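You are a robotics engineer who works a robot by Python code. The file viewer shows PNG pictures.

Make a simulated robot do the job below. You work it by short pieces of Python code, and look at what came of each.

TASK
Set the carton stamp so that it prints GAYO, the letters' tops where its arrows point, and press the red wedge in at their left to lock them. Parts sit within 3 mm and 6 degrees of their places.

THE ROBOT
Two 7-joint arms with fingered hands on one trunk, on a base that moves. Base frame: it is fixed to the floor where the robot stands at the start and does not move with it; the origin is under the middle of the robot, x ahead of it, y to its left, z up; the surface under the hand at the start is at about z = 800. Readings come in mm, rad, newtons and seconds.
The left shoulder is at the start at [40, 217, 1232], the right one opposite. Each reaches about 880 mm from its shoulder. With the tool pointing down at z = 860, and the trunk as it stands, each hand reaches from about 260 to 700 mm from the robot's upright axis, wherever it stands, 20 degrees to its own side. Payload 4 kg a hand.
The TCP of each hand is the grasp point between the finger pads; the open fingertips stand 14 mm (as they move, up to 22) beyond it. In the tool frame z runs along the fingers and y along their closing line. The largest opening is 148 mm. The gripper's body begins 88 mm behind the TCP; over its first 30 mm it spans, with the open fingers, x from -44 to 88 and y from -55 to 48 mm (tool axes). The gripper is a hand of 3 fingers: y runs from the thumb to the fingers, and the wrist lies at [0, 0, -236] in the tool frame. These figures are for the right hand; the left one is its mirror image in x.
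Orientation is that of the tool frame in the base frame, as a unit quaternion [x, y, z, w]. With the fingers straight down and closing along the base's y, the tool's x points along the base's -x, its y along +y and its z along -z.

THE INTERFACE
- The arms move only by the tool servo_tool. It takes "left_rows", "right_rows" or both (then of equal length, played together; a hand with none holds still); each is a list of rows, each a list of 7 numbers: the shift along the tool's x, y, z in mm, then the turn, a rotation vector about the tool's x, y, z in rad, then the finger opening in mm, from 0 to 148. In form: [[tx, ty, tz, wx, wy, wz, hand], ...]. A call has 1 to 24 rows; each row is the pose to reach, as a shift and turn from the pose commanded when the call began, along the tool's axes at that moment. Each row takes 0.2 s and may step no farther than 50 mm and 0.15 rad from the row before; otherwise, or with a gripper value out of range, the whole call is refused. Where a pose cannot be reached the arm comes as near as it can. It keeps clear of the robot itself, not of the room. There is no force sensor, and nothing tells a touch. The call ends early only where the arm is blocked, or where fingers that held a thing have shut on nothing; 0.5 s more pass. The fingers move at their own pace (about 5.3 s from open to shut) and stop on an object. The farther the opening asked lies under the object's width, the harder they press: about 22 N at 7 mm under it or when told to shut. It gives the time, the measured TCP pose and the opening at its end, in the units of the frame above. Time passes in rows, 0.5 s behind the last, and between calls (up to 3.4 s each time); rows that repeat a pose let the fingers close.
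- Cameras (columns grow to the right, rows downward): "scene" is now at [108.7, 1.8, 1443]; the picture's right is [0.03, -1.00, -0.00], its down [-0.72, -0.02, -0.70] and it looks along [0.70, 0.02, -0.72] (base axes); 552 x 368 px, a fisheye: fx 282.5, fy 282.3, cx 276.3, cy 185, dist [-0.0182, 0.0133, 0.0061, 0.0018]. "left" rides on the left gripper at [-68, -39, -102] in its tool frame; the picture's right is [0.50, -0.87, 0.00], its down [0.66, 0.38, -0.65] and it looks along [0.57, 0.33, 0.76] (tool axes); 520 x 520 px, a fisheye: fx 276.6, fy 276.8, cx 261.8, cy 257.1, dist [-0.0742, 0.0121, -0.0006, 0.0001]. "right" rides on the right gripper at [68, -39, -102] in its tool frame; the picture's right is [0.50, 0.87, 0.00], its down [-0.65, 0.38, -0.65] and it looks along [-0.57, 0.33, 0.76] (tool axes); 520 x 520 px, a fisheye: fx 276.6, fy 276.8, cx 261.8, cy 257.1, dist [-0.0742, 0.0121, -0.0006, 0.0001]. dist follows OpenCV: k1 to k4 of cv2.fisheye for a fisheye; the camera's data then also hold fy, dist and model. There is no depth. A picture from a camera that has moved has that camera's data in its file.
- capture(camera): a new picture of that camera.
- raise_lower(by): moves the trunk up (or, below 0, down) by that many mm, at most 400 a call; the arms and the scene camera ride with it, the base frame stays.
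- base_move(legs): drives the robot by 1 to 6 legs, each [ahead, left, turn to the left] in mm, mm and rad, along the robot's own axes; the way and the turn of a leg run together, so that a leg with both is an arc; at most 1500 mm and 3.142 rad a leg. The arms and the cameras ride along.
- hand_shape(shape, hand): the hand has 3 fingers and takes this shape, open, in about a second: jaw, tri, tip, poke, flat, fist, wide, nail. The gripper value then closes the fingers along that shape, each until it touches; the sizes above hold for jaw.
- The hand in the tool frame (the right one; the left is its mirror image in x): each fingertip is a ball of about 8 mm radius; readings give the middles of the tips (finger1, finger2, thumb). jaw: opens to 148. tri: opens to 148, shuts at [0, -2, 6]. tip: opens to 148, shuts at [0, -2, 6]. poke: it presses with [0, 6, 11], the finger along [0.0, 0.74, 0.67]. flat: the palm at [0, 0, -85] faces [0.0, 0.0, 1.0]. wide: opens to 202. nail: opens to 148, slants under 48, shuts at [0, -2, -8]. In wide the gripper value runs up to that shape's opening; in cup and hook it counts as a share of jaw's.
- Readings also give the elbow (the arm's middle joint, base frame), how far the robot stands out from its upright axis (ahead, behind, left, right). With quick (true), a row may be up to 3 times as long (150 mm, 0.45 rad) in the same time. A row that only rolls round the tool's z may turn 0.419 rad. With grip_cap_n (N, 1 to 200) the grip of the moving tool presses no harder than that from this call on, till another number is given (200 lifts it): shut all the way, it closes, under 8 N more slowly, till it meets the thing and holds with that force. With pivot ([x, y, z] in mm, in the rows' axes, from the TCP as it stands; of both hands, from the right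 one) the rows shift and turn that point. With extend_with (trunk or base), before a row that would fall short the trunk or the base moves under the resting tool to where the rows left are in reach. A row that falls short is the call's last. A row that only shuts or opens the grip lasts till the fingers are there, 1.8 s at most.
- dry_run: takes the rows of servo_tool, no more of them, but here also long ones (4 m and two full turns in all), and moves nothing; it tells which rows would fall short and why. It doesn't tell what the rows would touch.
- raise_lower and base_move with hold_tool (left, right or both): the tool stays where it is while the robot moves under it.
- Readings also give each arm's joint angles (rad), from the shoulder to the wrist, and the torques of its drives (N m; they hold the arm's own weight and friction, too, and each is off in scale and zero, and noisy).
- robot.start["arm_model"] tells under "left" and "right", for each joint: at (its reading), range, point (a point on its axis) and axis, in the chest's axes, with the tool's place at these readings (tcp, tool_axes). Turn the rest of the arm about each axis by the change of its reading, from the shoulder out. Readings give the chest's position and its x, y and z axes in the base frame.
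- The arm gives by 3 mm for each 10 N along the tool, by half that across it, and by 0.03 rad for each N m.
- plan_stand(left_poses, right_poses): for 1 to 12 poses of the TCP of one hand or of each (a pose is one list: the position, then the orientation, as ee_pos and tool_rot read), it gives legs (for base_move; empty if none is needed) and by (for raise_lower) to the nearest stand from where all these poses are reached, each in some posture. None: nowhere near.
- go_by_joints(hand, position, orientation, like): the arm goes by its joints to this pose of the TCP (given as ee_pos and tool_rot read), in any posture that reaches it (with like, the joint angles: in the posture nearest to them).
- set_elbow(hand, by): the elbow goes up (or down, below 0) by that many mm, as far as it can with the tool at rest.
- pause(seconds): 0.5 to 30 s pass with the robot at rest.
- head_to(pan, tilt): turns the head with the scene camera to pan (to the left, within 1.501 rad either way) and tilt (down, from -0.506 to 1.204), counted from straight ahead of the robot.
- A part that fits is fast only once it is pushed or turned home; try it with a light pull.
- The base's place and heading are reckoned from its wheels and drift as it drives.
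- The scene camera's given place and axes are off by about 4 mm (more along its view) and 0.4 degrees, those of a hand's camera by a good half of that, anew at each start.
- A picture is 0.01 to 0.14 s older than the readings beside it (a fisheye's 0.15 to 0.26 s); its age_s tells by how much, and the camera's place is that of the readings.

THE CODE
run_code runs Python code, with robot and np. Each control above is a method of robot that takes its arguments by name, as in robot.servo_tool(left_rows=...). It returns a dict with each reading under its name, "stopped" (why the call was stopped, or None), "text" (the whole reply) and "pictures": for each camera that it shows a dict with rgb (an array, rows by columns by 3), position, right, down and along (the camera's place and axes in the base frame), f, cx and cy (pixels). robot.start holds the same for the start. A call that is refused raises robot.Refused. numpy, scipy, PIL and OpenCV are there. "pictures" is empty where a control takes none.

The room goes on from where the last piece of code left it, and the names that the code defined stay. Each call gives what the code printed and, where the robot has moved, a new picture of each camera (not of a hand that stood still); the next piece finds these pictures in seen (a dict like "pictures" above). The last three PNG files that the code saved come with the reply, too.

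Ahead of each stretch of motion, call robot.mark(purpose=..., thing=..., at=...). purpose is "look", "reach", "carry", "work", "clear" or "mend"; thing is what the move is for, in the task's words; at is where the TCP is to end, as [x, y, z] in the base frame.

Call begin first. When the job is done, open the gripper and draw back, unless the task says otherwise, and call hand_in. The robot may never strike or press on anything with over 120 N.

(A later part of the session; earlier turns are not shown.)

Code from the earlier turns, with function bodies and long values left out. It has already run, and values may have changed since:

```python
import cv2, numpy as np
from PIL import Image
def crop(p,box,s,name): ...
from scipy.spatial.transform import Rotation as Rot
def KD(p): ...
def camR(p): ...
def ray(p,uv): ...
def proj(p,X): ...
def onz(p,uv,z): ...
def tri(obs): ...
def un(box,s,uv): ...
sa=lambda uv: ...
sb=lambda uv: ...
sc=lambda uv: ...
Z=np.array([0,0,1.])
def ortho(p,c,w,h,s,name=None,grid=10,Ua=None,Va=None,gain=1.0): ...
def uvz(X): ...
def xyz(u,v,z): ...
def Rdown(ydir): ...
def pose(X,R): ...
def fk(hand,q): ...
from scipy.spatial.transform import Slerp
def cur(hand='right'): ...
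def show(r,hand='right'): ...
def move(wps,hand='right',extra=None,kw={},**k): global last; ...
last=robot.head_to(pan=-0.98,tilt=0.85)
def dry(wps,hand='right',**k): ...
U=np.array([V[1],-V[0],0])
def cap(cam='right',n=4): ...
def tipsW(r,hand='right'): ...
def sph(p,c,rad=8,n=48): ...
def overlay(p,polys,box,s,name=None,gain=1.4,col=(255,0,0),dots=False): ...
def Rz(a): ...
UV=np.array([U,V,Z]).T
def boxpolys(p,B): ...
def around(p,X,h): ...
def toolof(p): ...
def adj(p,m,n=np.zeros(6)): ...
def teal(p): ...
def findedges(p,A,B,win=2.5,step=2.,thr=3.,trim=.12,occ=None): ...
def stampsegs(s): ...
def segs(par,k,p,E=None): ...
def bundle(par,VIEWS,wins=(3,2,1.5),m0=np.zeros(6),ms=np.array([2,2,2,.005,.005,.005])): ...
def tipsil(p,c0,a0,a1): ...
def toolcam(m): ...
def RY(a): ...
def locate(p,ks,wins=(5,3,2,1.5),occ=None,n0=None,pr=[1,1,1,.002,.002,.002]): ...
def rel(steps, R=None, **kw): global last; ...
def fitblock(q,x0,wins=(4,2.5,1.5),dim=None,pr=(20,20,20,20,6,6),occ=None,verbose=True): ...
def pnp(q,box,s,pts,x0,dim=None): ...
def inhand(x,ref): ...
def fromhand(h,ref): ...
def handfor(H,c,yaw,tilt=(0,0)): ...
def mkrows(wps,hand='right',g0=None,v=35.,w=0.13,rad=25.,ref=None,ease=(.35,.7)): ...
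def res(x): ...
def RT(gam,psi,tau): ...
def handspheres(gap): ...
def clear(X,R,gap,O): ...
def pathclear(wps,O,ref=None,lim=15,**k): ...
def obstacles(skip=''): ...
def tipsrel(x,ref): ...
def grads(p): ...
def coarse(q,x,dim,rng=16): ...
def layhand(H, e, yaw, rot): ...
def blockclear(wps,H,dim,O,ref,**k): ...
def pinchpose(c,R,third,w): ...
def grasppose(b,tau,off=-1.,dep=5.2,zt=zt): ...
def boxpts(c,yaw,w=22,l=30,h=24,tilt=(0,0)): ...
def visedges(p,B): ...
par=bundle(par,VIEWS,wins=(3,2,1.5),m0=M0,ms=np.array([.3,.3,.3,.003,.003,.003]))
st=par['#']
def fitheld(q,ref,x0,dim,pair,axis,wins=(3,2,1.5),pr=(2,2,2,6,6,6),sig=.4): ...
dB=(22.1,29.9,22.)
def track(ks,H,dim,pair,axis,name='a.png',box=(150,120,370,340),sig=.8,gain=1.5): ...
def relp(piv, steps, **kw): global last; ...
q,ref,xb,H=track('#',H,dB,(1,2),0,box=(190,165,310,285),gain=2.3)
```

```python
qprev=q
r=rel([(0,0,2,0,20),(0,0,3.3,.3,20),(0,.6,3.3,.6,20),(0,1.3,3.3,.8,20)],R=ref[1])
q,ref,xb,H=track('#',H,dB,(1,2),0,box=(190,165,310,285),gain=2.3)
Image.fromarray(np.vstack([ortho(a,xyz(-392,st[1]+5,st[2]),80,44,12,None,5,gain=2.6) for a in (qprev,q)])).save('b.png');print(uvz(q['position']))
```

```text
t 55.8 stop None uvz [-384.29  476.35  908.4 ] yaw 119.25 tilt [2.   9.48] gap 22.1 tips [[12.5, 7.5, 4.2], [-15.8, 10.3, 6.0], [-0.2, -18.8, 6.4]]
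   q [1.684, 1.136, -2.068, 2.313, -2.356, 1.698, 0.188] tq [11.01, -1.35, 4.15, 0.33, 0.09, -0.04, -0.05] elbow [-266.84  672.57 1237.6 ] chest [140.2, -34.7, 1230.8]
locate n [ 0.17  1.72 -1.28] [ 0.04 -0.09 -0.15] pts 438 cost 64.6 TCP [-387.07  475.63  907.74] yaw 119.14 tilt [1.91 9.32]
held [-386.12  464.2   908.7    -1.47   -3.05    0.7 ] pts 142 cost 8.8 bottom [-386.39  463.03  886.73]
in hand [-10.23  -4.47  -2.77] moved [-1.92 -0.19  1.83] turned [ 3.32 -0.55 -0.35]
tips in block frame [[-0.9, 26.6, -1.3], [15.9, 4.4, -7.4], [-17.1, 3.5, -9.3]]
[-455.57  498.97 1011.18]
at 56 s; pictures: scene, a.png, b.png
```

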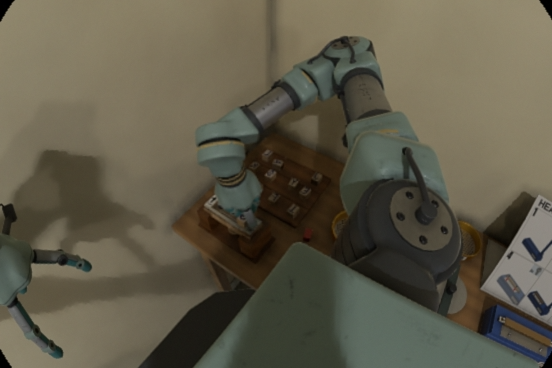

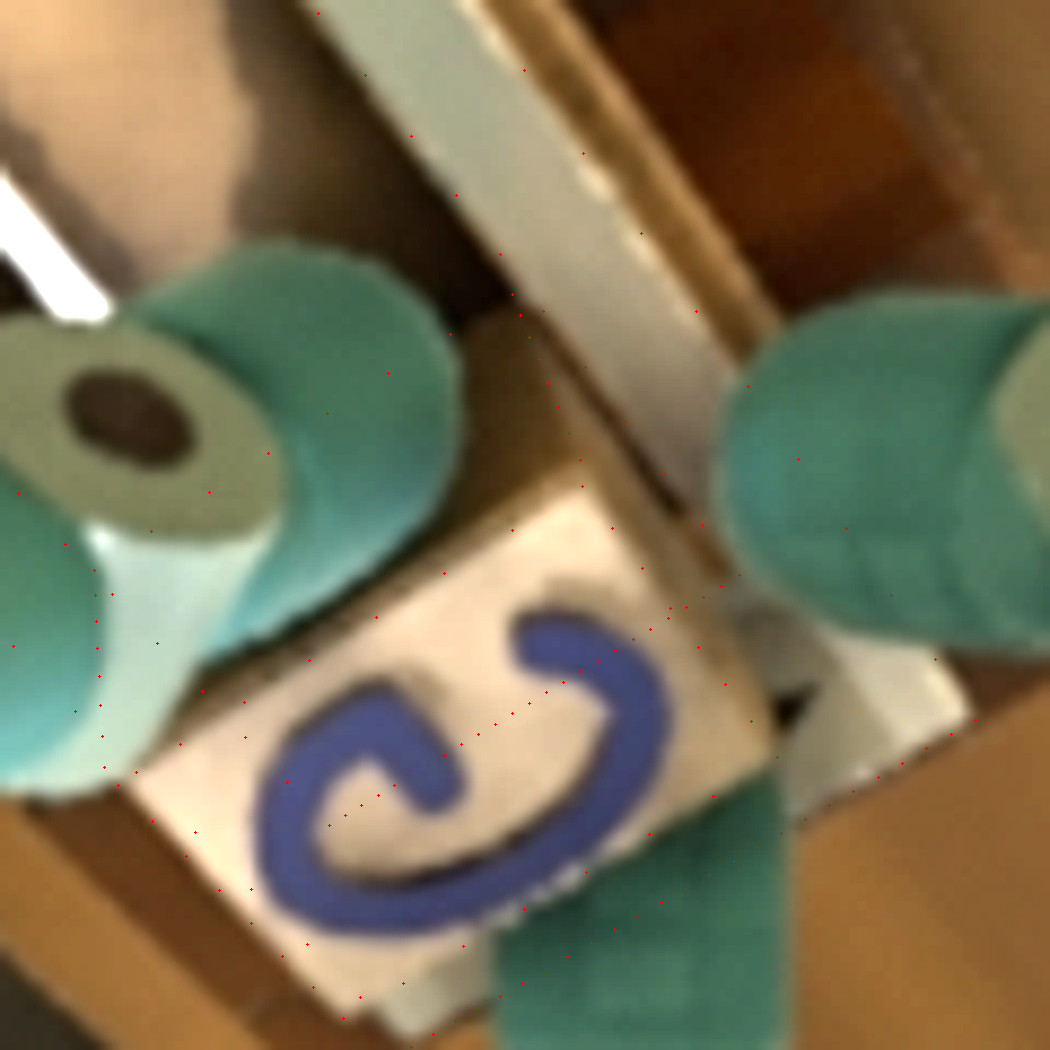

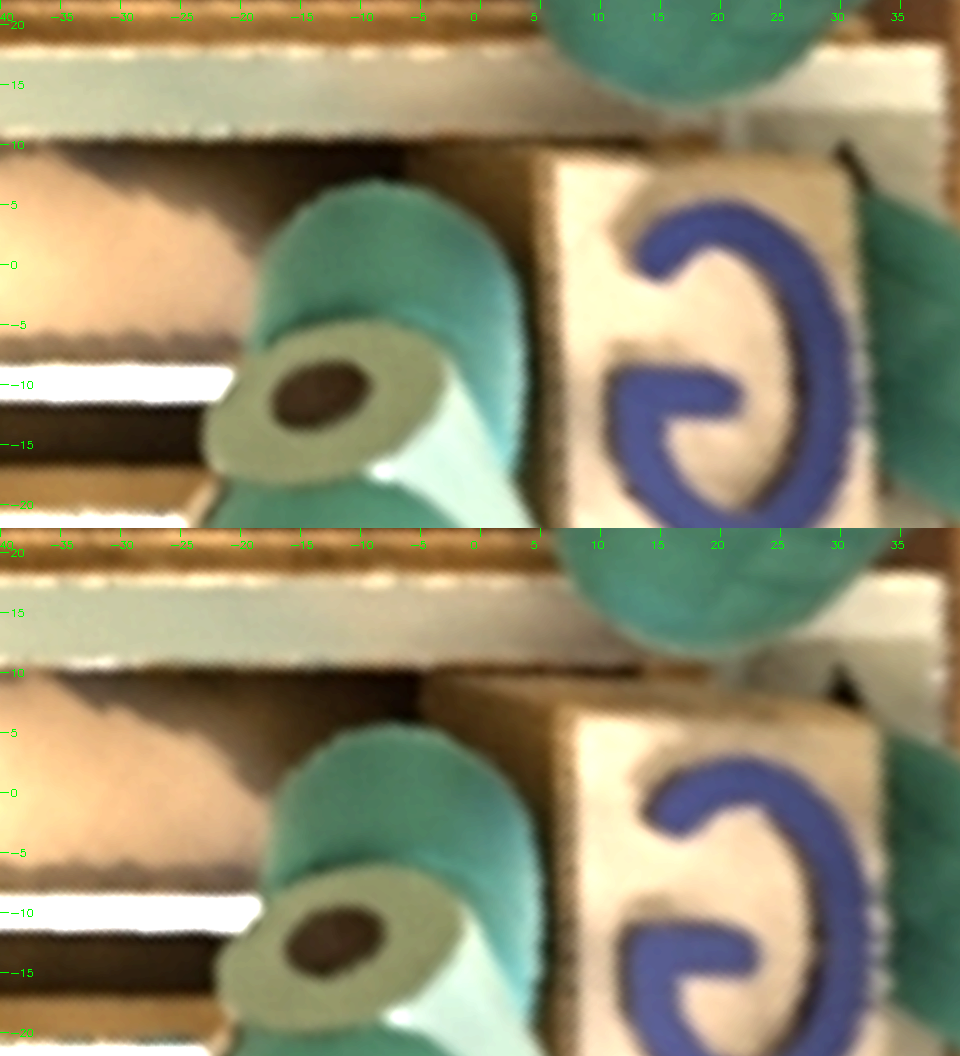

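```python
r=relp([-386,479,886],[(0,.3,-.5,-3,0,.3,20),(0,1,-1.3,-7,0,.8,20),(0,2.2,-1.6,-7,0,1.2,20),(0,2.8,-1.8,-4,0,1.2,20),(0,2.8,-2,0,0,1.2,20),(0,2.6,-2.5,3,0,1.2,20),(0,2.0,-3.5,4,0,1.2,20)])
q,ref,xb,H=track('#',H,dB,(1,2),0,box=(190,165,310,285),gain=2.3)
ortho(q,xyz(-392,st[1]-3,st[2]),80,60,12,'b.png',5,gain=2.6);print(uvz(q['position']))
```

```text
t 57.8 stop None uvz [-385.92  477.28  906.1 ] yaw 121.14 tilt [ 1.62 13.64] gap 22.6 tips [[11.3, 6.7, 3.0], [-16.5, 10.1, 4.8], [0.5, -20.0, 6.1]]
   q [1.677, 1.082, -2.091, 2.327, -2.429, 1.766, 0.209] tq [9.32, -2.0, 3.19, 0.68, 0.01, 0.19, 0.09] elbow [-283.93  661.4  1236.6 ] chest [139.9, -34.5, 1230.8]
locate n [ 0.06  2.52 -0.03] [ 0.16 -0.05 -0.08] pts 472 cost 65.1 TCP [-387.17  476.11  905.54] yaw 121.13 tilt [ 1.38 13.54]
held [-386.86  464.95  906.29    1.98   -1.2    -1.73] pts 103 cost 3.2 bottom [-386.2   464.49  884.31]
in hand [-9.38 -5.07 -3.36] moved [ 0.85 -0.61 -0.58] turned [-2.44 -2.55  1.75]
tips in block frame [[0.6, 24.6, -0.0], [16.8, 2.9, -7.6], [-17.8, 4.1, -8.8]]
[-455.86  489.68 1010.59]
at 58 s; pictures: scene, right, a.png, b.png
```

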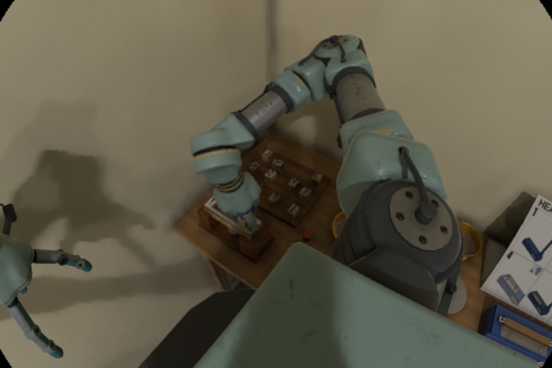

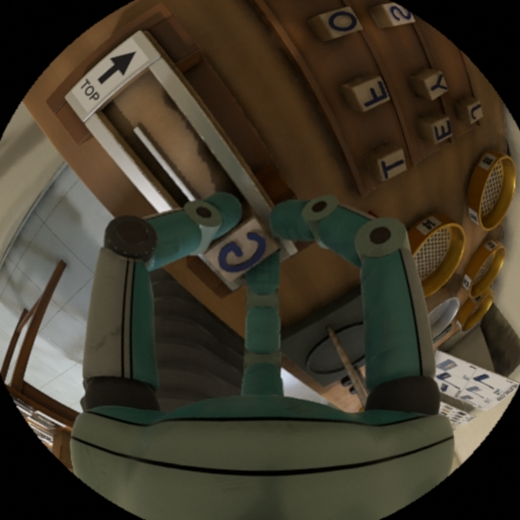

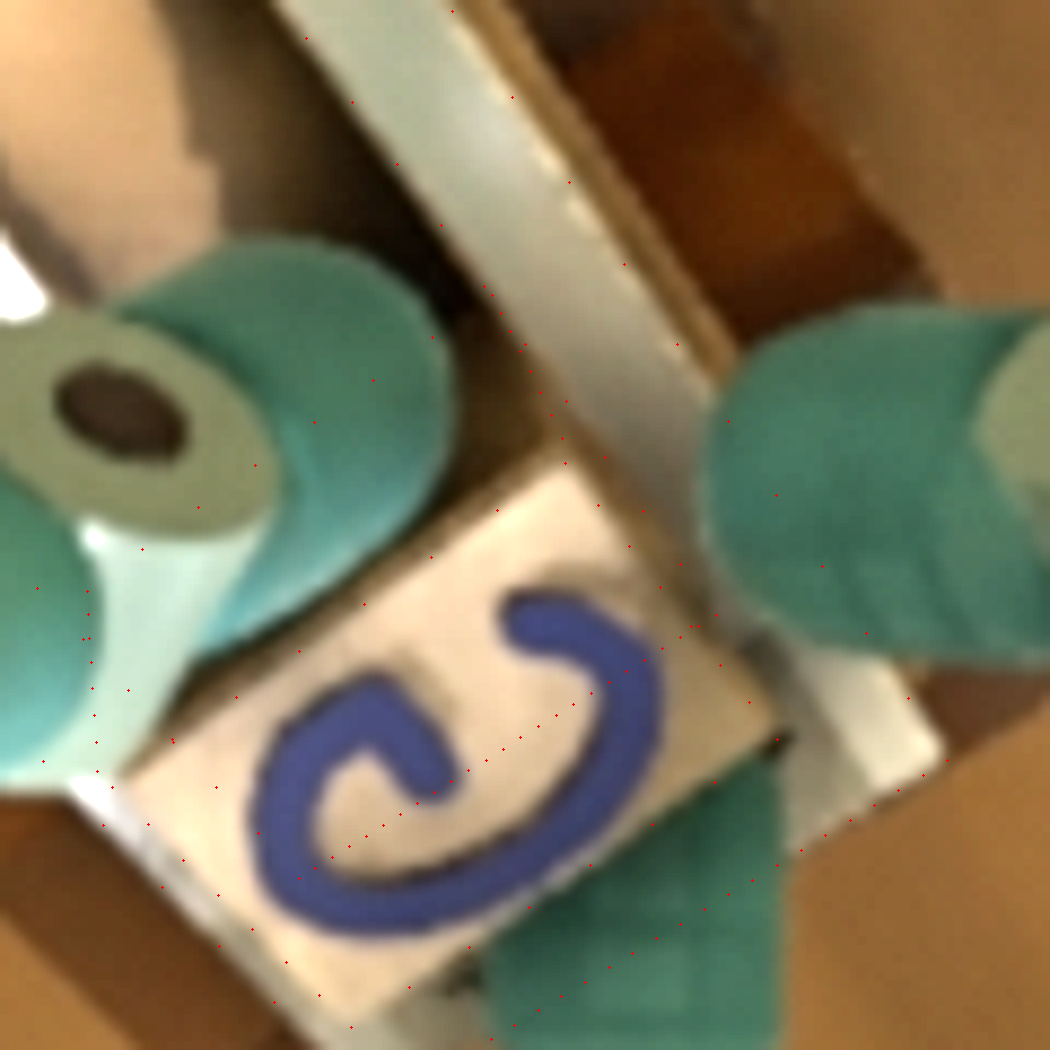

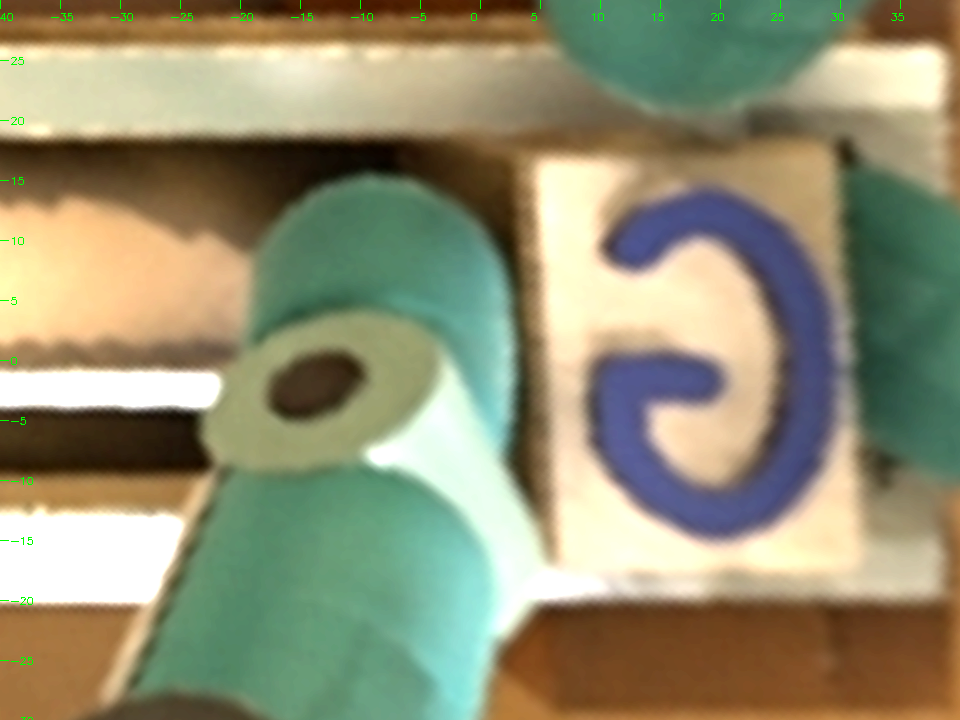

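```python
r=rel([(0,-.2,-1.5,-.7,20),(.5,-.6,-3,-1.3,20),(2,-.8,-3.8,-1.3,20),(3.2,-.8,-4,-1.3,20)],R=ref[1])
q,ref,xb,H=track('#',H,dB,(1,2),0,box=(190,165,310,285),gain=2.3)
ortho(q,xyz(-392,st[1]-3,st[2]),80,60,12,'b.png',5,gain=2.6);print(uvz(q['position']))
```

```text
t 58.7 stop None uvz [-384.73  475.43  904.  ] yaw 119.98 tilt [ 1.76 13.62] gap 22.6 tips [[11.3, 6.7, 3.0], [-13.8, 10.3, 4.8], [0.5, -20.0, 6.1]]
   q [1.669, 1.079, -2.086, 2.321, -2.426, 1.768, 0.229] tq [7.74, -0.79, 2.42, 0.68, 0.17, -0.15, 0.07] elbow [-282.93  661.38 1235.3 ] chest [139.8, -33.4, 1231.1]
locate n [ 0.04  2.27 -0.85] [ 0.13 -0.07 -0.02] pts 474 cost 62.8 TCP [-386.77  474.97  904.1 ] yaw 119.83 tilt [ 1.74 13.46]
held [-387.41  462.64  905.05    2.58   -2.11   -3.23] pts 65 cost 1.1 bottom [-386.17  461.83  883.1 ]
in hand [-10.01  -6.2   -3.84] moved [-0.62 -1.13 -0.49] turned [-0.87 -1.45  1.9 ]
tips in block frame [[2.2, 25.7, 0.1], [16.4, 6.1, -7.5], [-17.1, 5.9, -8.4]]
[-455.22  490.19 1009.07]
at 59 s; pictures: scene, a.png, b.png
```

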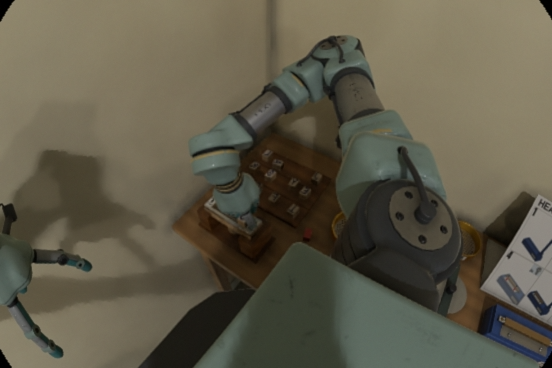

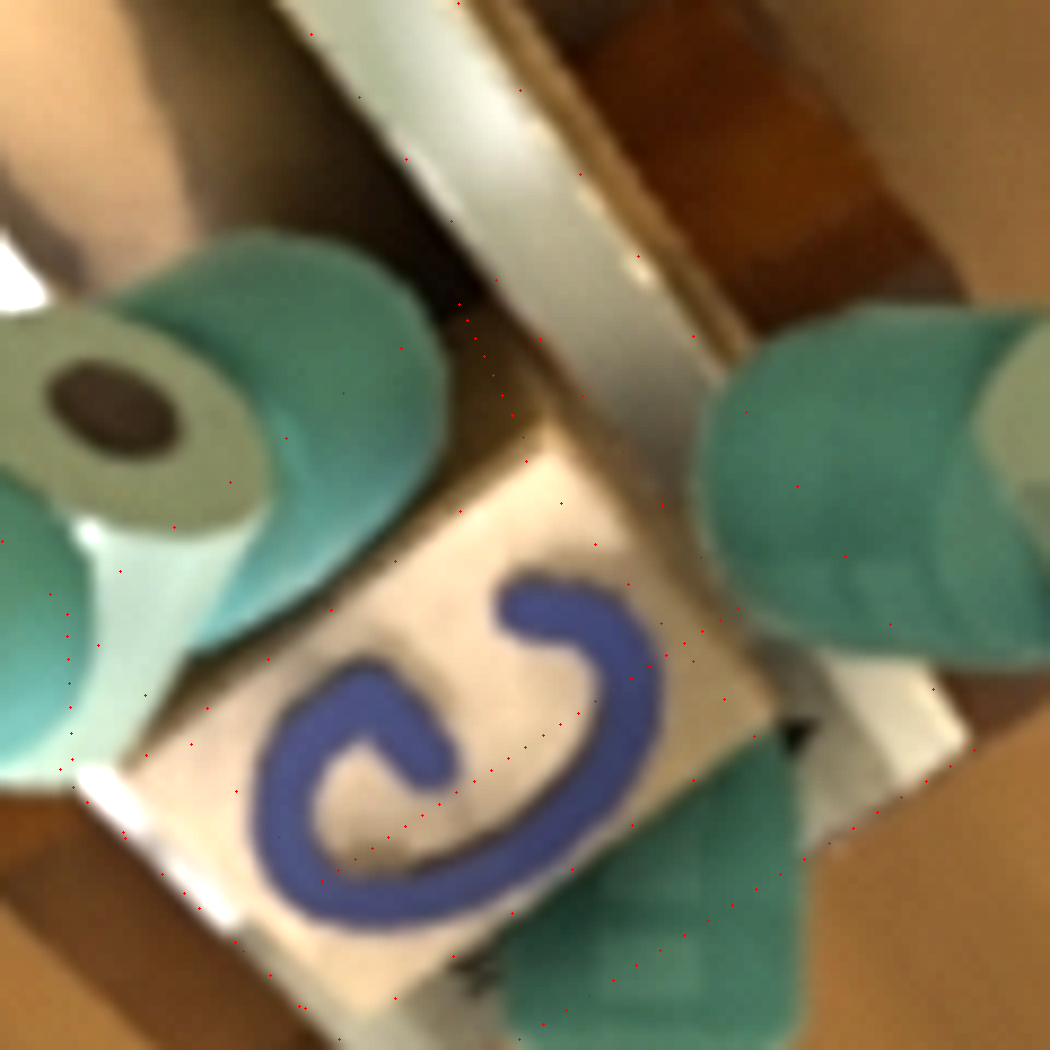

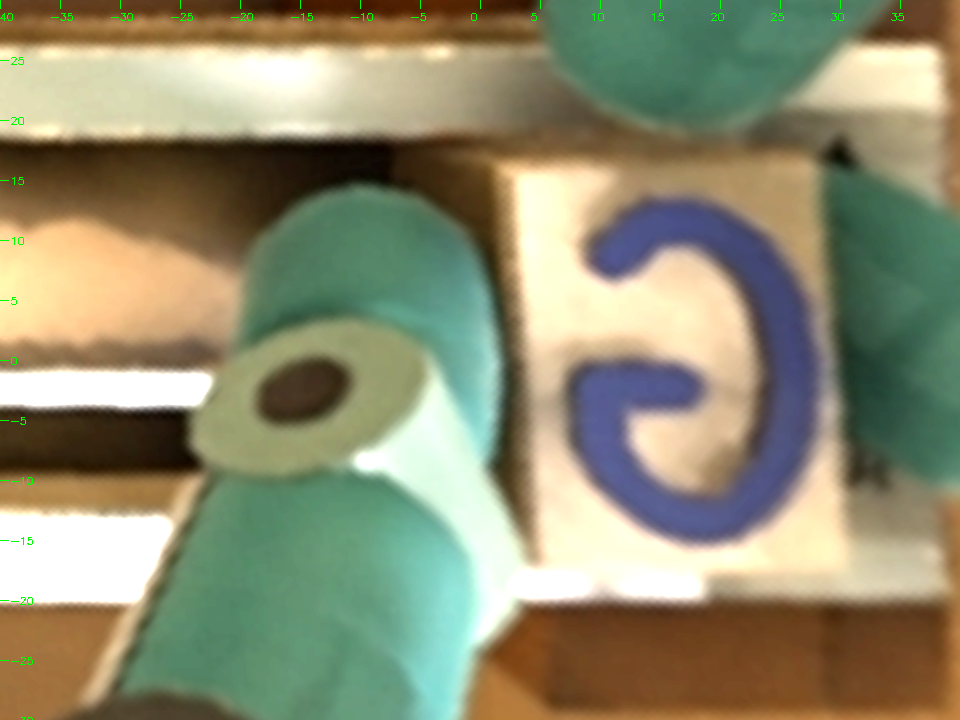

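```python
robot.mark(purpose='clear',thing='letter G',at=(ref[0]+25*Z).tolist())
r=rel([(-.8,0,1.5,0,20),(-1.2,0,2.8,0,26),(-1.2,0,2.8,0,38),(-1.2,0,2.8,0,38)],R=ref[1])
p=cap();q,ref=locate(p,'#')
for z in (898.5,904):
    xb,B=fitblock(q,coarse(q,[-386,463.5,z,0,0,0],dB,8),dim=dB,wins=(3,2,1.5),pr=(3,1,4,4,4,4))
    if z<900: overlay(q,boxpolys(q,B),(180,150,320,290),7.5,'a.png',dots=True,gain=2)
tipsrel(xb,ref);ortho(q,xyz(-392,st[1]-3,st[2]),80,60,12,'b.png',5,gain=2.3);print(uvz(q['position']))
```

```text
t 60.7 stop None uvz [-384.51  477.18  907.  ] yaw 120.06 tilt [ 1.83 13.27] gap 37.9 tips [[23.1, 12.5, 5.4], [-22.3, 13.1, 4.5], [0.4, -27.4, 6.1]]
   q [1.676, 1.084, -2.082, 2.323, -2.419, 1.772, 0.222] tq [8.91, -1.14, 2.65, 0.79, 0.54, -0.13, 0.02] elbow [-282.67  662.05 1235.2 ] chest [140.2, -33.3, 1231.0]
locate n [-0.14  2.39 -0.46] [ 0.17 -0.09 -0.04] pts 495 cost 69.5 TCP [-386.34  475.43  906.19] yaw 119.95 tilt [ 1.84 13.3 ]
block [-386.24  463.78  900.38    2.27   -0.06    0.38] pts 165 cost 9.6 bottom [-386.32  463.76  888.63]
block [-386.34  463.83  900.54    2.25   -0.14    0.52] pts 166 cost 10.5 bottom [-386.45  463.8   888.79]
tips in block frame [[1.2, 38.4, 6.6], [22.5, -1.0, -0.8], [-23.8, 1.4, -4.3]]
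[-455.07  490.81 1010.96]
at 61 s; pictures: scene, right, a.png, b.png
```

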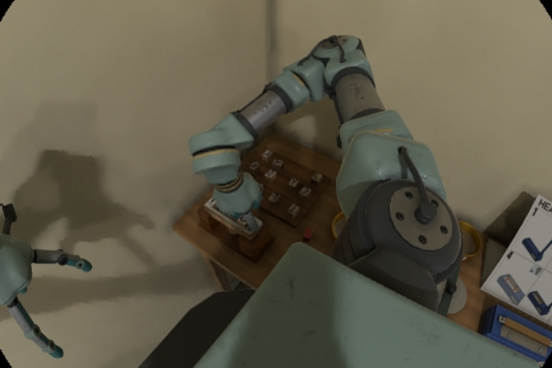

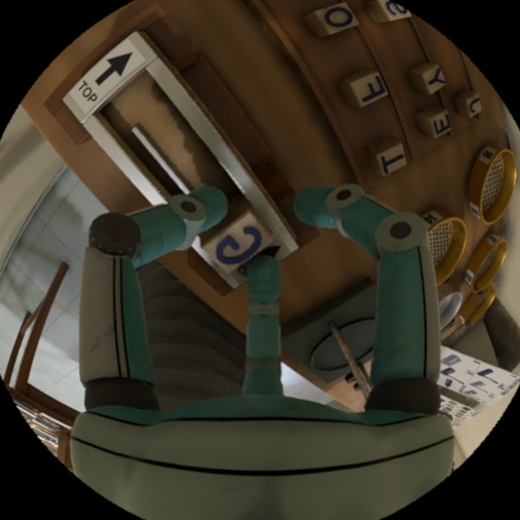

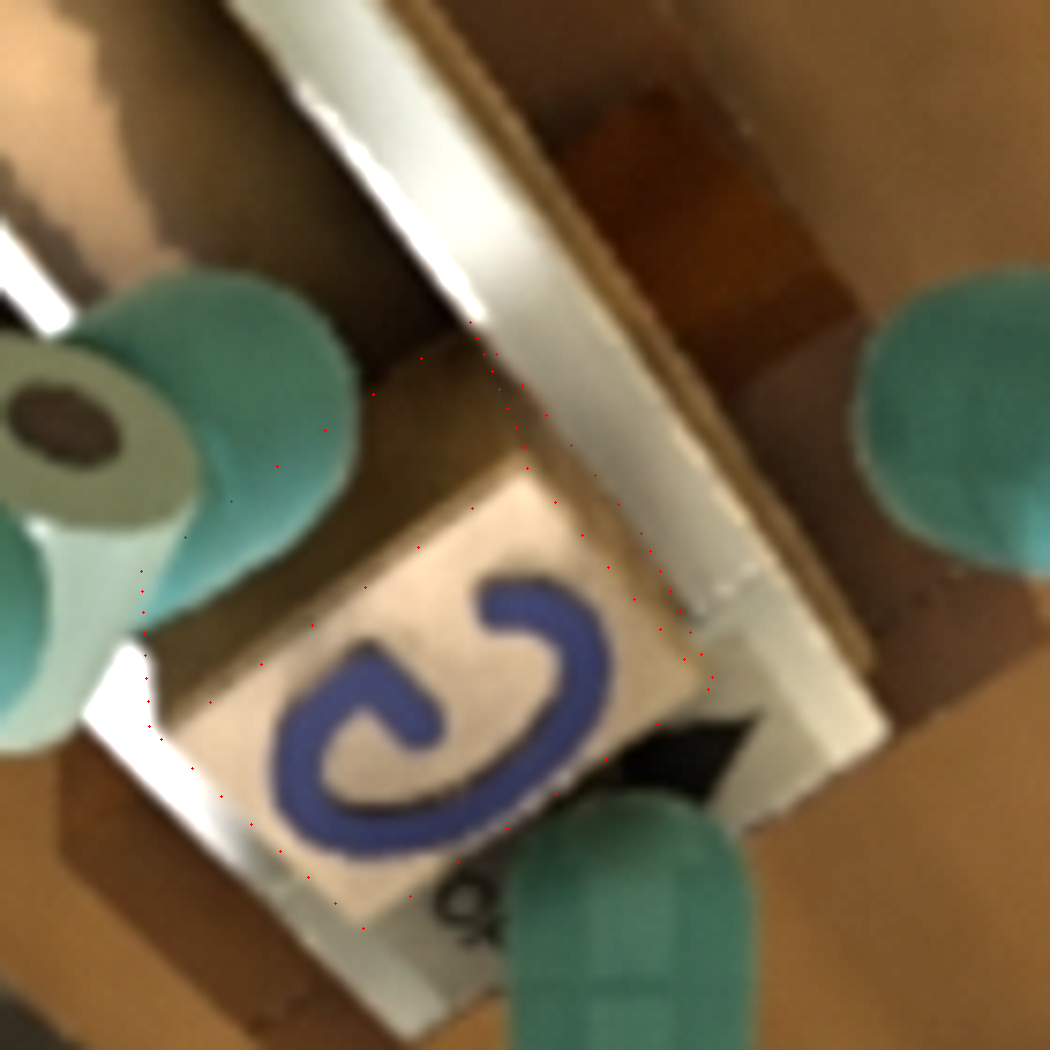

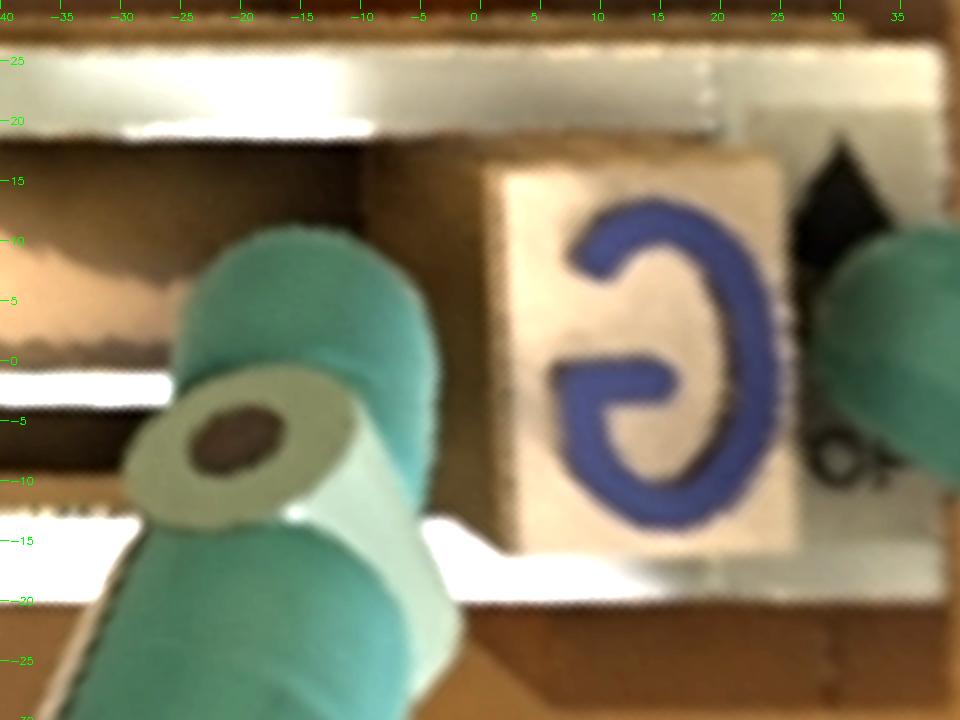

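```python
dB=(22.6,30.4,21.8);zt=828.8
def grasppose(b,tau,off=0.,dep=4.8):
    R=RT(b[2]-30,b[2],tau);return pinchpose(xyz(b[0],b[1],zt-dep)+off*(Rz(b[2])@U),R,1,30),R
placed={'G':[-384.5,463.5,2.2]}
_ob2=obstacles
def obstacles(skip=''):
    O=_ob2(skip+''.join(placed))
    for k,b in placed.items():
        if k not in skip: O[k]=([b[0],b[1],st[2]+2],[11,15,12],b[2])
    return O
O=obstacles();Xg,Rg=grasppose(par['A'],0);print(uvz(Xg),{k:v for k,v in clear(Xg,Rg,46,O).items() if v[0]<25})
w1=[(ref[0]+26*Z,RT(116,90,-12),38),(xyz(-410,580,925),RY(10),46)]
w2=[(xyz(-452,700,880),RY(-85),46),(Xg+22*Z,Rg,46)]
pathclear(w1+w2,O,ref=ref,rad=12,g0=38)
robot.mark(purpose='reach',thing='letter A',at=Xg.tolist())
def longmove(wps,ref,**k):
    global last
    rows=np.array(mkrows(wps,ref=ref,**k));n=len(rows);parts=np.array_split(np.arange(n),int(np.ceil(n/24)));b=np.zeros(7)
    for ix in parts:
        Rb=Rot.from_rotvec(b[3:6]);rr=np.c_[Rb.inv().apply(rows[ix,:3]-b[:3]),(Rb.inv()*Rot.from_rotvec(rows[ix,3:6])).as_rotvec(),rows[ix,6]]
        last=robot.servo_tool(right_rows=rr.tolist());show(last);b=rows[ix[-1]]
        if last['stopped']: break
    return last
dry(w1+w2+[(Xg,Rg,46)],w=.3,ref=ref)
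r=longmove(w1+w2,ref,v=22,w=.148,rad=12,g0=38)
p=cap();q,ref=locate(p,'ALKSY',wins=(6,4,2,1.5));print('aim',uvz(Xg+22*Z))
a=par['A'];xb,B=fitblock(q,coarse(q,[a[0],a[1],zt,a[2],0,0],dB,8),dim=dB,wins=(3,2,1.5),pr=(3,3,.5,4,.3,.3));tipsrel(xb,ref)
overlay(q,boxpolys(q,B),(170,130,350,310),5.5,'a.png',dots=True,gain=2)
```

```text
[-468.42  733.26  830.  ] {'table': (17.9, 'f1_2'), 'board': (5.7, 'f1_2'), 'A': (3.0, 'f1_2'), 'L': (6.8, 'f1_2'), 'K': (10.7, 'f1_1')}
{'stamp': (2.7, 'th_2'), 'cradle': (14.2, 'th_2'), 'A': (10.1, 'f1_2'), 'L': (13.7, 'f1_2'), 'G': (1.7, 'f2_2')}
right hand would fall short: row 13, 14, 15, 16, 17 (row 13: joint 3, 7 at its end (1 is at the shoulder); short by 3.0 mm and 0.524 rad; another posture of the arm reaches the last pose; with extend_with the robot looks for a place from which the rows are in reach)
right fingertips at the last pose, as now bent (base frame): [[866.0, -21.0, 822.0], [893.0, -58.0, 823.0], [847.0, -63.0, 822.0]]
t 64.3 stop None uvz [-406.43  584.16  919.5 ] yaw 8.49 tilt [0.15 0.06] gap 44.9 tips [[27.7, 15.0, 6.4], [-26.8, 14.8, 6.3], [0.0, -31.2, 6.2]]
   q [1.513, 1.447, -1.759, 2.028, -2.171, 1.618, 1.534] tq [8.47, 0.02, 5.31, -0.22, 0.0, 0.0, 0.09] elbow [-161.18  709.13 1220.7 ] chest [142.0, -35.1, 1230.7]
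t 67.9 stop None uvz [-464.69  734.5   849.1 ] yaw -109.37 tilt [ 0.15 -0.21] gap 44.9 tips [[27.7, 15.0, 6.4], [-26.8, 14.8, 6.3], [0.0, -31.2, 6.2]]
   q [1.033, 1.314, -1.332, 1.293, -2.058, 1.496, 3.018] tq [10.1, 8.43, 5.28, 0.35, -0.01, 0.09, 0.07] elbow [-196.76  694.28 1175.  ] chest [142.2, -35.8, 1229.4]
locate n [-1.02  1.75 -0.09] [0.06 0.28 0.17] pts 522 cost 71.8 TCP [-463.99  732.78  848.43] yaw -109.35 tilt [ 0.14 -0.33]
aim [-468.42  733.26  852.  ]
block [-465.7   720.34  829.75  -79.62    0.75    0.15] pts 172 cost 16.9 bottom [-465.73  720.49  818.1 ]
tips in block frame [[4.6, -22.8, 12.4], [-42.7, 4.4, 11.6], [3.4, 31.0, 12.7]]
at 68 s; pictures: scene, right, a.png
```

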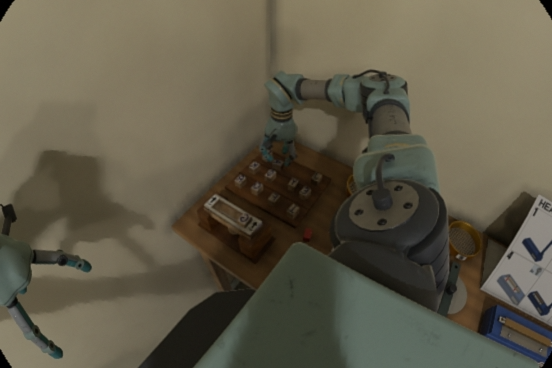

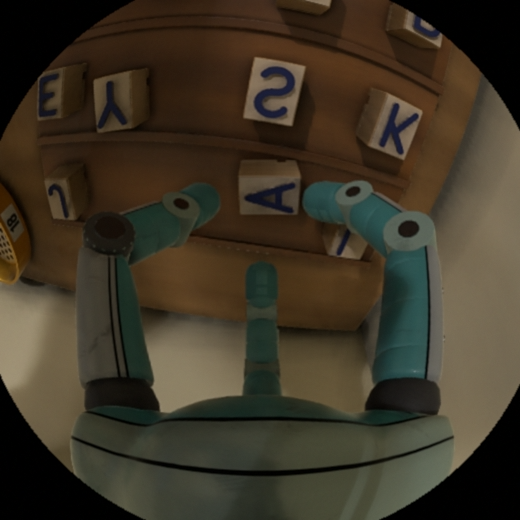

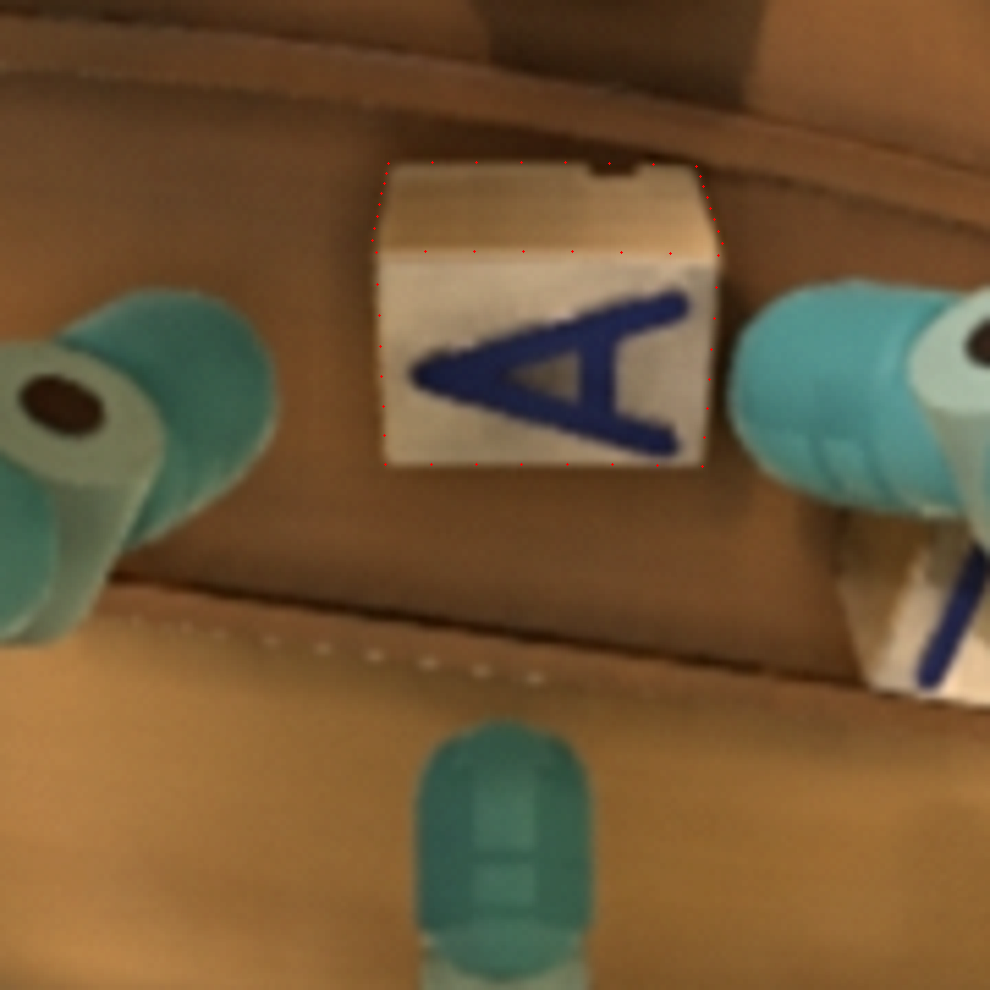

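```python
par['A']=np.array([xb[0],xb[1],-79.4]);zt=829.2
Xg,Rg=grasppose(par['A'],0,off=-.5,dep=4.5)
wps=[(Xg+12*Z,Rg,46),(Xg,Rg,46)];dry(wps,ref=ref,v=6,rad=3)
r=move(wps,ref=ref,v=6,rad=3)
p=cap();q,ref=locate(p,'AKSY');print('aim',uvz(Xg))
xb,B=fitblock(q,coarse(q,xb,dB,8),dim=dB,wins=(3,2,1.5),pr=(3,3,.5,4,.3,.3));tipsrel(xb,ref)
```

```text
every row is in reach
right fingertips at the last pose, as now bent (base frame): [[869.0, -14.0, 826.0], [900.0, -58.0, 826.0], [847.0, -63.0, 826.0]]
t 69.4 stop None uvz [-469.    736.59  830.9 ] yaw -109.37 tilt [-0.16  0.32] gap 44.9 tips [[27.7, 15.0, 6.4], [-26.8, 14.8, 6.3], [0.0, -31.2, 6.2]]
   q [1.002, 1.283, -1.332, 1.25, -2.047, 1.449, 3.023] tq [9.71, 8.08, 5.41, -0.04, 0.08, -0.05, 0.07] elbow [-205.34  692.72 1165.2 ] chest [142.2, -35.4, 1229.5]
locate n [ 0.08 -0.27  0.51] [ 0.18  0.3  -0.14] pts 489 cost 82.9 TCP [-468.87  734.49  831.6 ] yaw -109.50 tilt [-0.11  0.04]
aim [-468.18  733.6   830.7 ]
block [-465.78  720.74  829.38  -79.66    0.34    0.11] pts 174 cost 19.8 bottom [-465.8   720.8   817.73]
tips in block frame [[2.5, -27.4, -4.2], [-44.7, -0.1, -4.3], [1.5, 26.5, -4.0]]
at 69 s; pictures: scene, right
```

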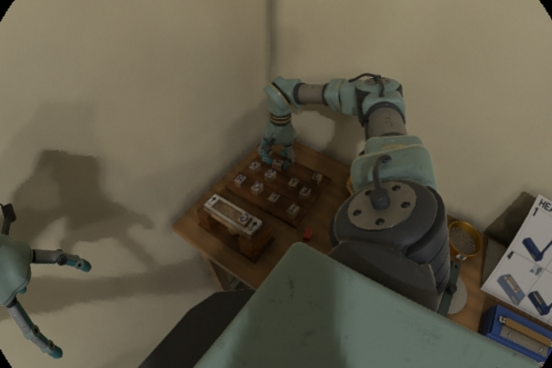

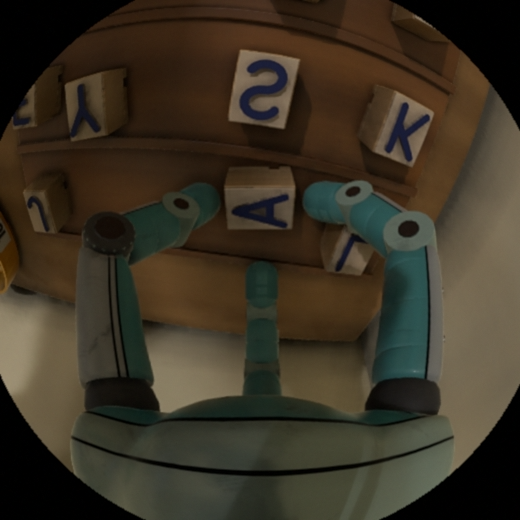

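```python
H=inhand(xb,ref)
r=rel([(.3,-.8,-.8,0,40),(.3,-.8,-.8,0,27),(.3,-.8,-.8,0,27)],R=ref[1],grip_cap_n=4)
robot.mark(purpose='carry',thing='letter A',at=xyz(-420,463.5,900).tolist())
q,ref,xb,H=track('KSY',H,dB,(0,2),1,'a.png',box=(190,150,330,290),sig=3)
if 28<last['right_finger_gap']<32:
    r=rel([(0,0,2,0,27),(0,0,7,0,27)],R=ref[1])
    q,ref,xb,H=track('KSY',H,dB,(0,2),1,'b.png',box=(190,150,330,290),sig=3)
```

```text
t 70.8 stop None uvz [-467.98  734.99  830.  ] yaw -109.37 tilt [-0.16  0.32] gap 32.4 tips [[19.6, 12.0, 5.9], [-16.9, 9.5, 3.7], [0.4, -23.7, 6.6]]
   q [1.0, 1.281, -1.332, 1.25, -2.047, 1.445, 3.026] tq [10.54, 8.42, 4.49, 0.11, 0.05, 0.01, 0.03] elbow [-205.34  692.72 1165.2 ] chest [142.1, -35.5, 1229.5]
locate n [-2.19  2.14 -2.31] [ 0.06  0.09 -0.1 ] pts 375 cost 60.4 TCP [-468.83  733.45  829.37] yaw -109.44 tilt [-0.18  0.25]
held [-467.12  722.96  829.21  -82.86    0.24    0.06] pts 150 cost 6.7 bottom [-467.14  723.05  807.41]
in hand [ 9.32 -5.1   0.11] moved [-2.62  2.41 -2.09] turned [ 0.07 -0.32 -3.26]
tips in block frame [[1.5, -19.9, -5.8], [-30.0, -1.3, -3.6], [0.3, 20.6, -6.5]]
at 71 s; pictures: scene, right, a.png
```

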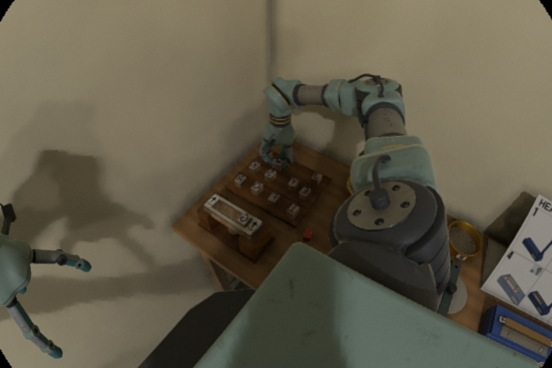

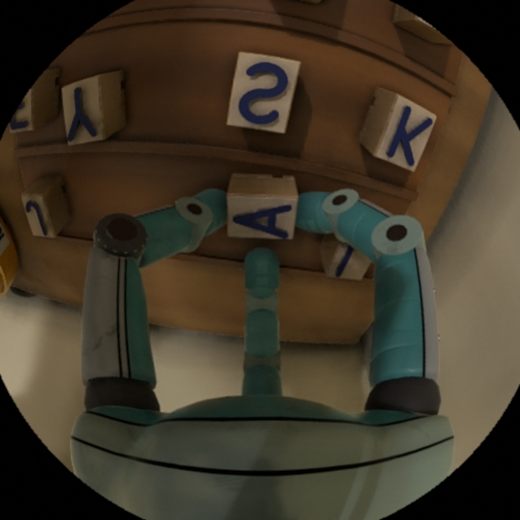

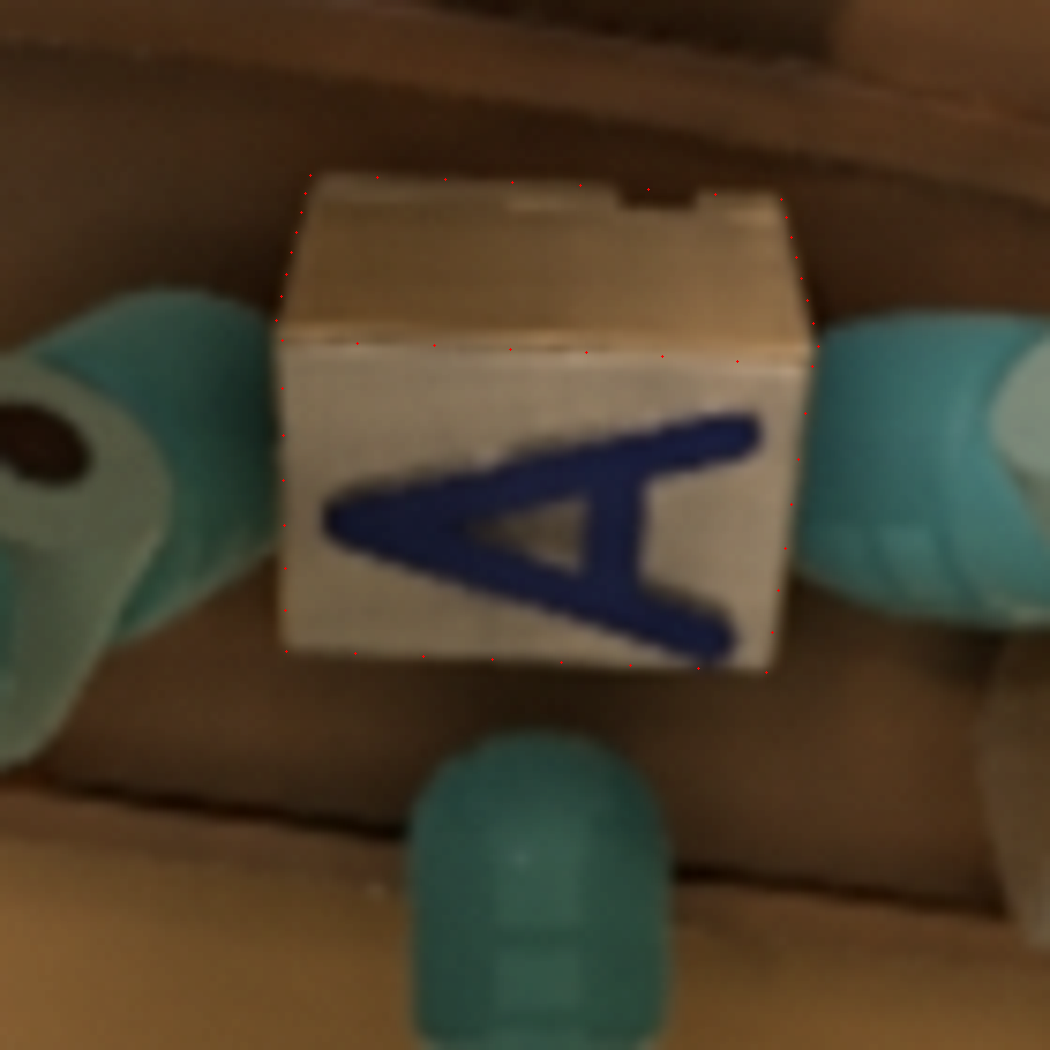

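```python
r=rel([(0,0,2,0,27),(0,0,7,0,27)],R=ref[1]);H0=H
q,ref,xb,H=track('KSY',H,dB,(0,2),1,'b.png',box=(190,150,330,290),sig=3)
assert np.linalg.norm(H[0]-H0[0])<2.5 and xb[2]>833
def carry(k,u,H,ref,gap=27,hover=9):
    Xt,Rt=handfor(H,[u,st[1],st[2]+21.8+hover],0);O=obstacles(k)
    Rm=Slerp([0,1],Rot.from_matrix([ref[1],Rt]));a=uvz(ref[0]);b=uvz(Xt)
    f=(a[1]-560)/(a[1]-b[1]);mid=xyz(a[0]+(b[0]-a[0])*f,560,924)
    wps=[(ref[0]+34*Z,Rm(.04).as_matrix(),gap),(mid,Rm(.75).as_matrix(),gap),(Xt+xyz(-1,0,20),Rt,gap),(Xt,Rt,gap)]
    pathclear(wps,O,ref=ref,rad=14);blockclear(wps,H,dB,O,ref,rad=14)
    kw=dict(ref=ref,v=21,w=.13,rad=14,ease=(.25,.5,.8));rows=mkrows(wps,**kw);d=robot.dry_run(right_rows=rows)['text'];print(len(rows),d[:60]);assert d.startswith('every')
    move(wps,**kw);print('aim',uvz(Xt))
carry('A',-412,H,ref)
q,ref,xb,H=track('#',H,dB,(0,2),1,'a.png',box=(160,110,360,310),sig=3)
```

```text
t 71.8 stop None uvz [-468.32  735.12  838.1 ] yaw -109.37 tilt [-0.16  0.32] gap 32.0 tips [[19.6, 12.0, 5.9], [-16.9, 9.5, 3.7], [0.4, -23.7, 6.6]]
   q [1.012, 1.29, -1.33, 1.264, -2.056, 1.464, 3.025] tq [10.52, 8.94, 5.38, 0.0, 0.07, 0.14, 0.16] elbow [-201.53  691.5  1170.8 ] chest [142.2, -35.5, 1229.5]
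locate n [-2.12  0.67 -1.36] [ 0.02  0.09 -0.09] pts 371 cost 57.5 TCP [-468.63  733.73  836.06] yaw -109.46 tilt [-0.2  0.2]
held [-467.12  721.99  835.93  -82.25    1.92   -2.24] pts 148 cost 4.4 bottom [-466.27  722.72  814.16]
in hand [10.56 -5.34  0.09] moved [ 1.24 -0.24 -0.02] turned [2.53 1.41 0.64]
tips in block frame [[0.2, -19.8, -4.9], [-31.1, -0.8, -4.3], [-0.5, 20.6, -7.5]]
{'board': (13.1, 'th_2'), 'L': (8.9, 'f1_2'), 'G': (12.0, 'th_2')}
load {'table': 17.0, 'board': 4.7, 'stamp': 9.0, 'G': 4.7}
19 every row is in reach
right fingertips at the last pose, as 
t 76.2 stop None uvz [-423.56  463.78  918.6 ] yaw -26.91 tilt [ 1.4  -2.41] gap 32.5 tips [[21.0, 11.9, 5.8], [-16.9, 9.5, 3.7], [0.4, -23.7, 6.6]]
   q [1.182, 1.203, -1.356, 2.159, -2.297, 1.815, 2.416] tq [9.61, 3.65, 5.02, 0.53, 0.01, 0.0, 0.01] elbow [-237.67  680.04 1175.9 ] chest [141.0, -34.1, 1229.6]
aim [-423.83  463.51  917.15]
locate n [-1.47 -0.23 -2.  ] [ 0.01 -0.    0.01] pts 347 cost 43.8 TCP [-422.19  463.32  917.65] yaw -26.97 tilt [ 1.41 -2.32]
held [-409.55  463.16  919.38    3.41   -3.19   -3.47] pts 158 cost 3.1 bottom [-408.23  461.95  897.66]
in hand [11.41 -5.56 -1.41] moved [ 0.85 -0.22 -1.5 ] turned [-3.62 -3.33  3.2 ]
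tips in block frame [[-0.8, -19.8, -7.5], [-32.2, 1.4, -4.0], [-0.6, 21.3, -7.6]]
at 76 s; pictures: scene, right, b.png, a.png
```

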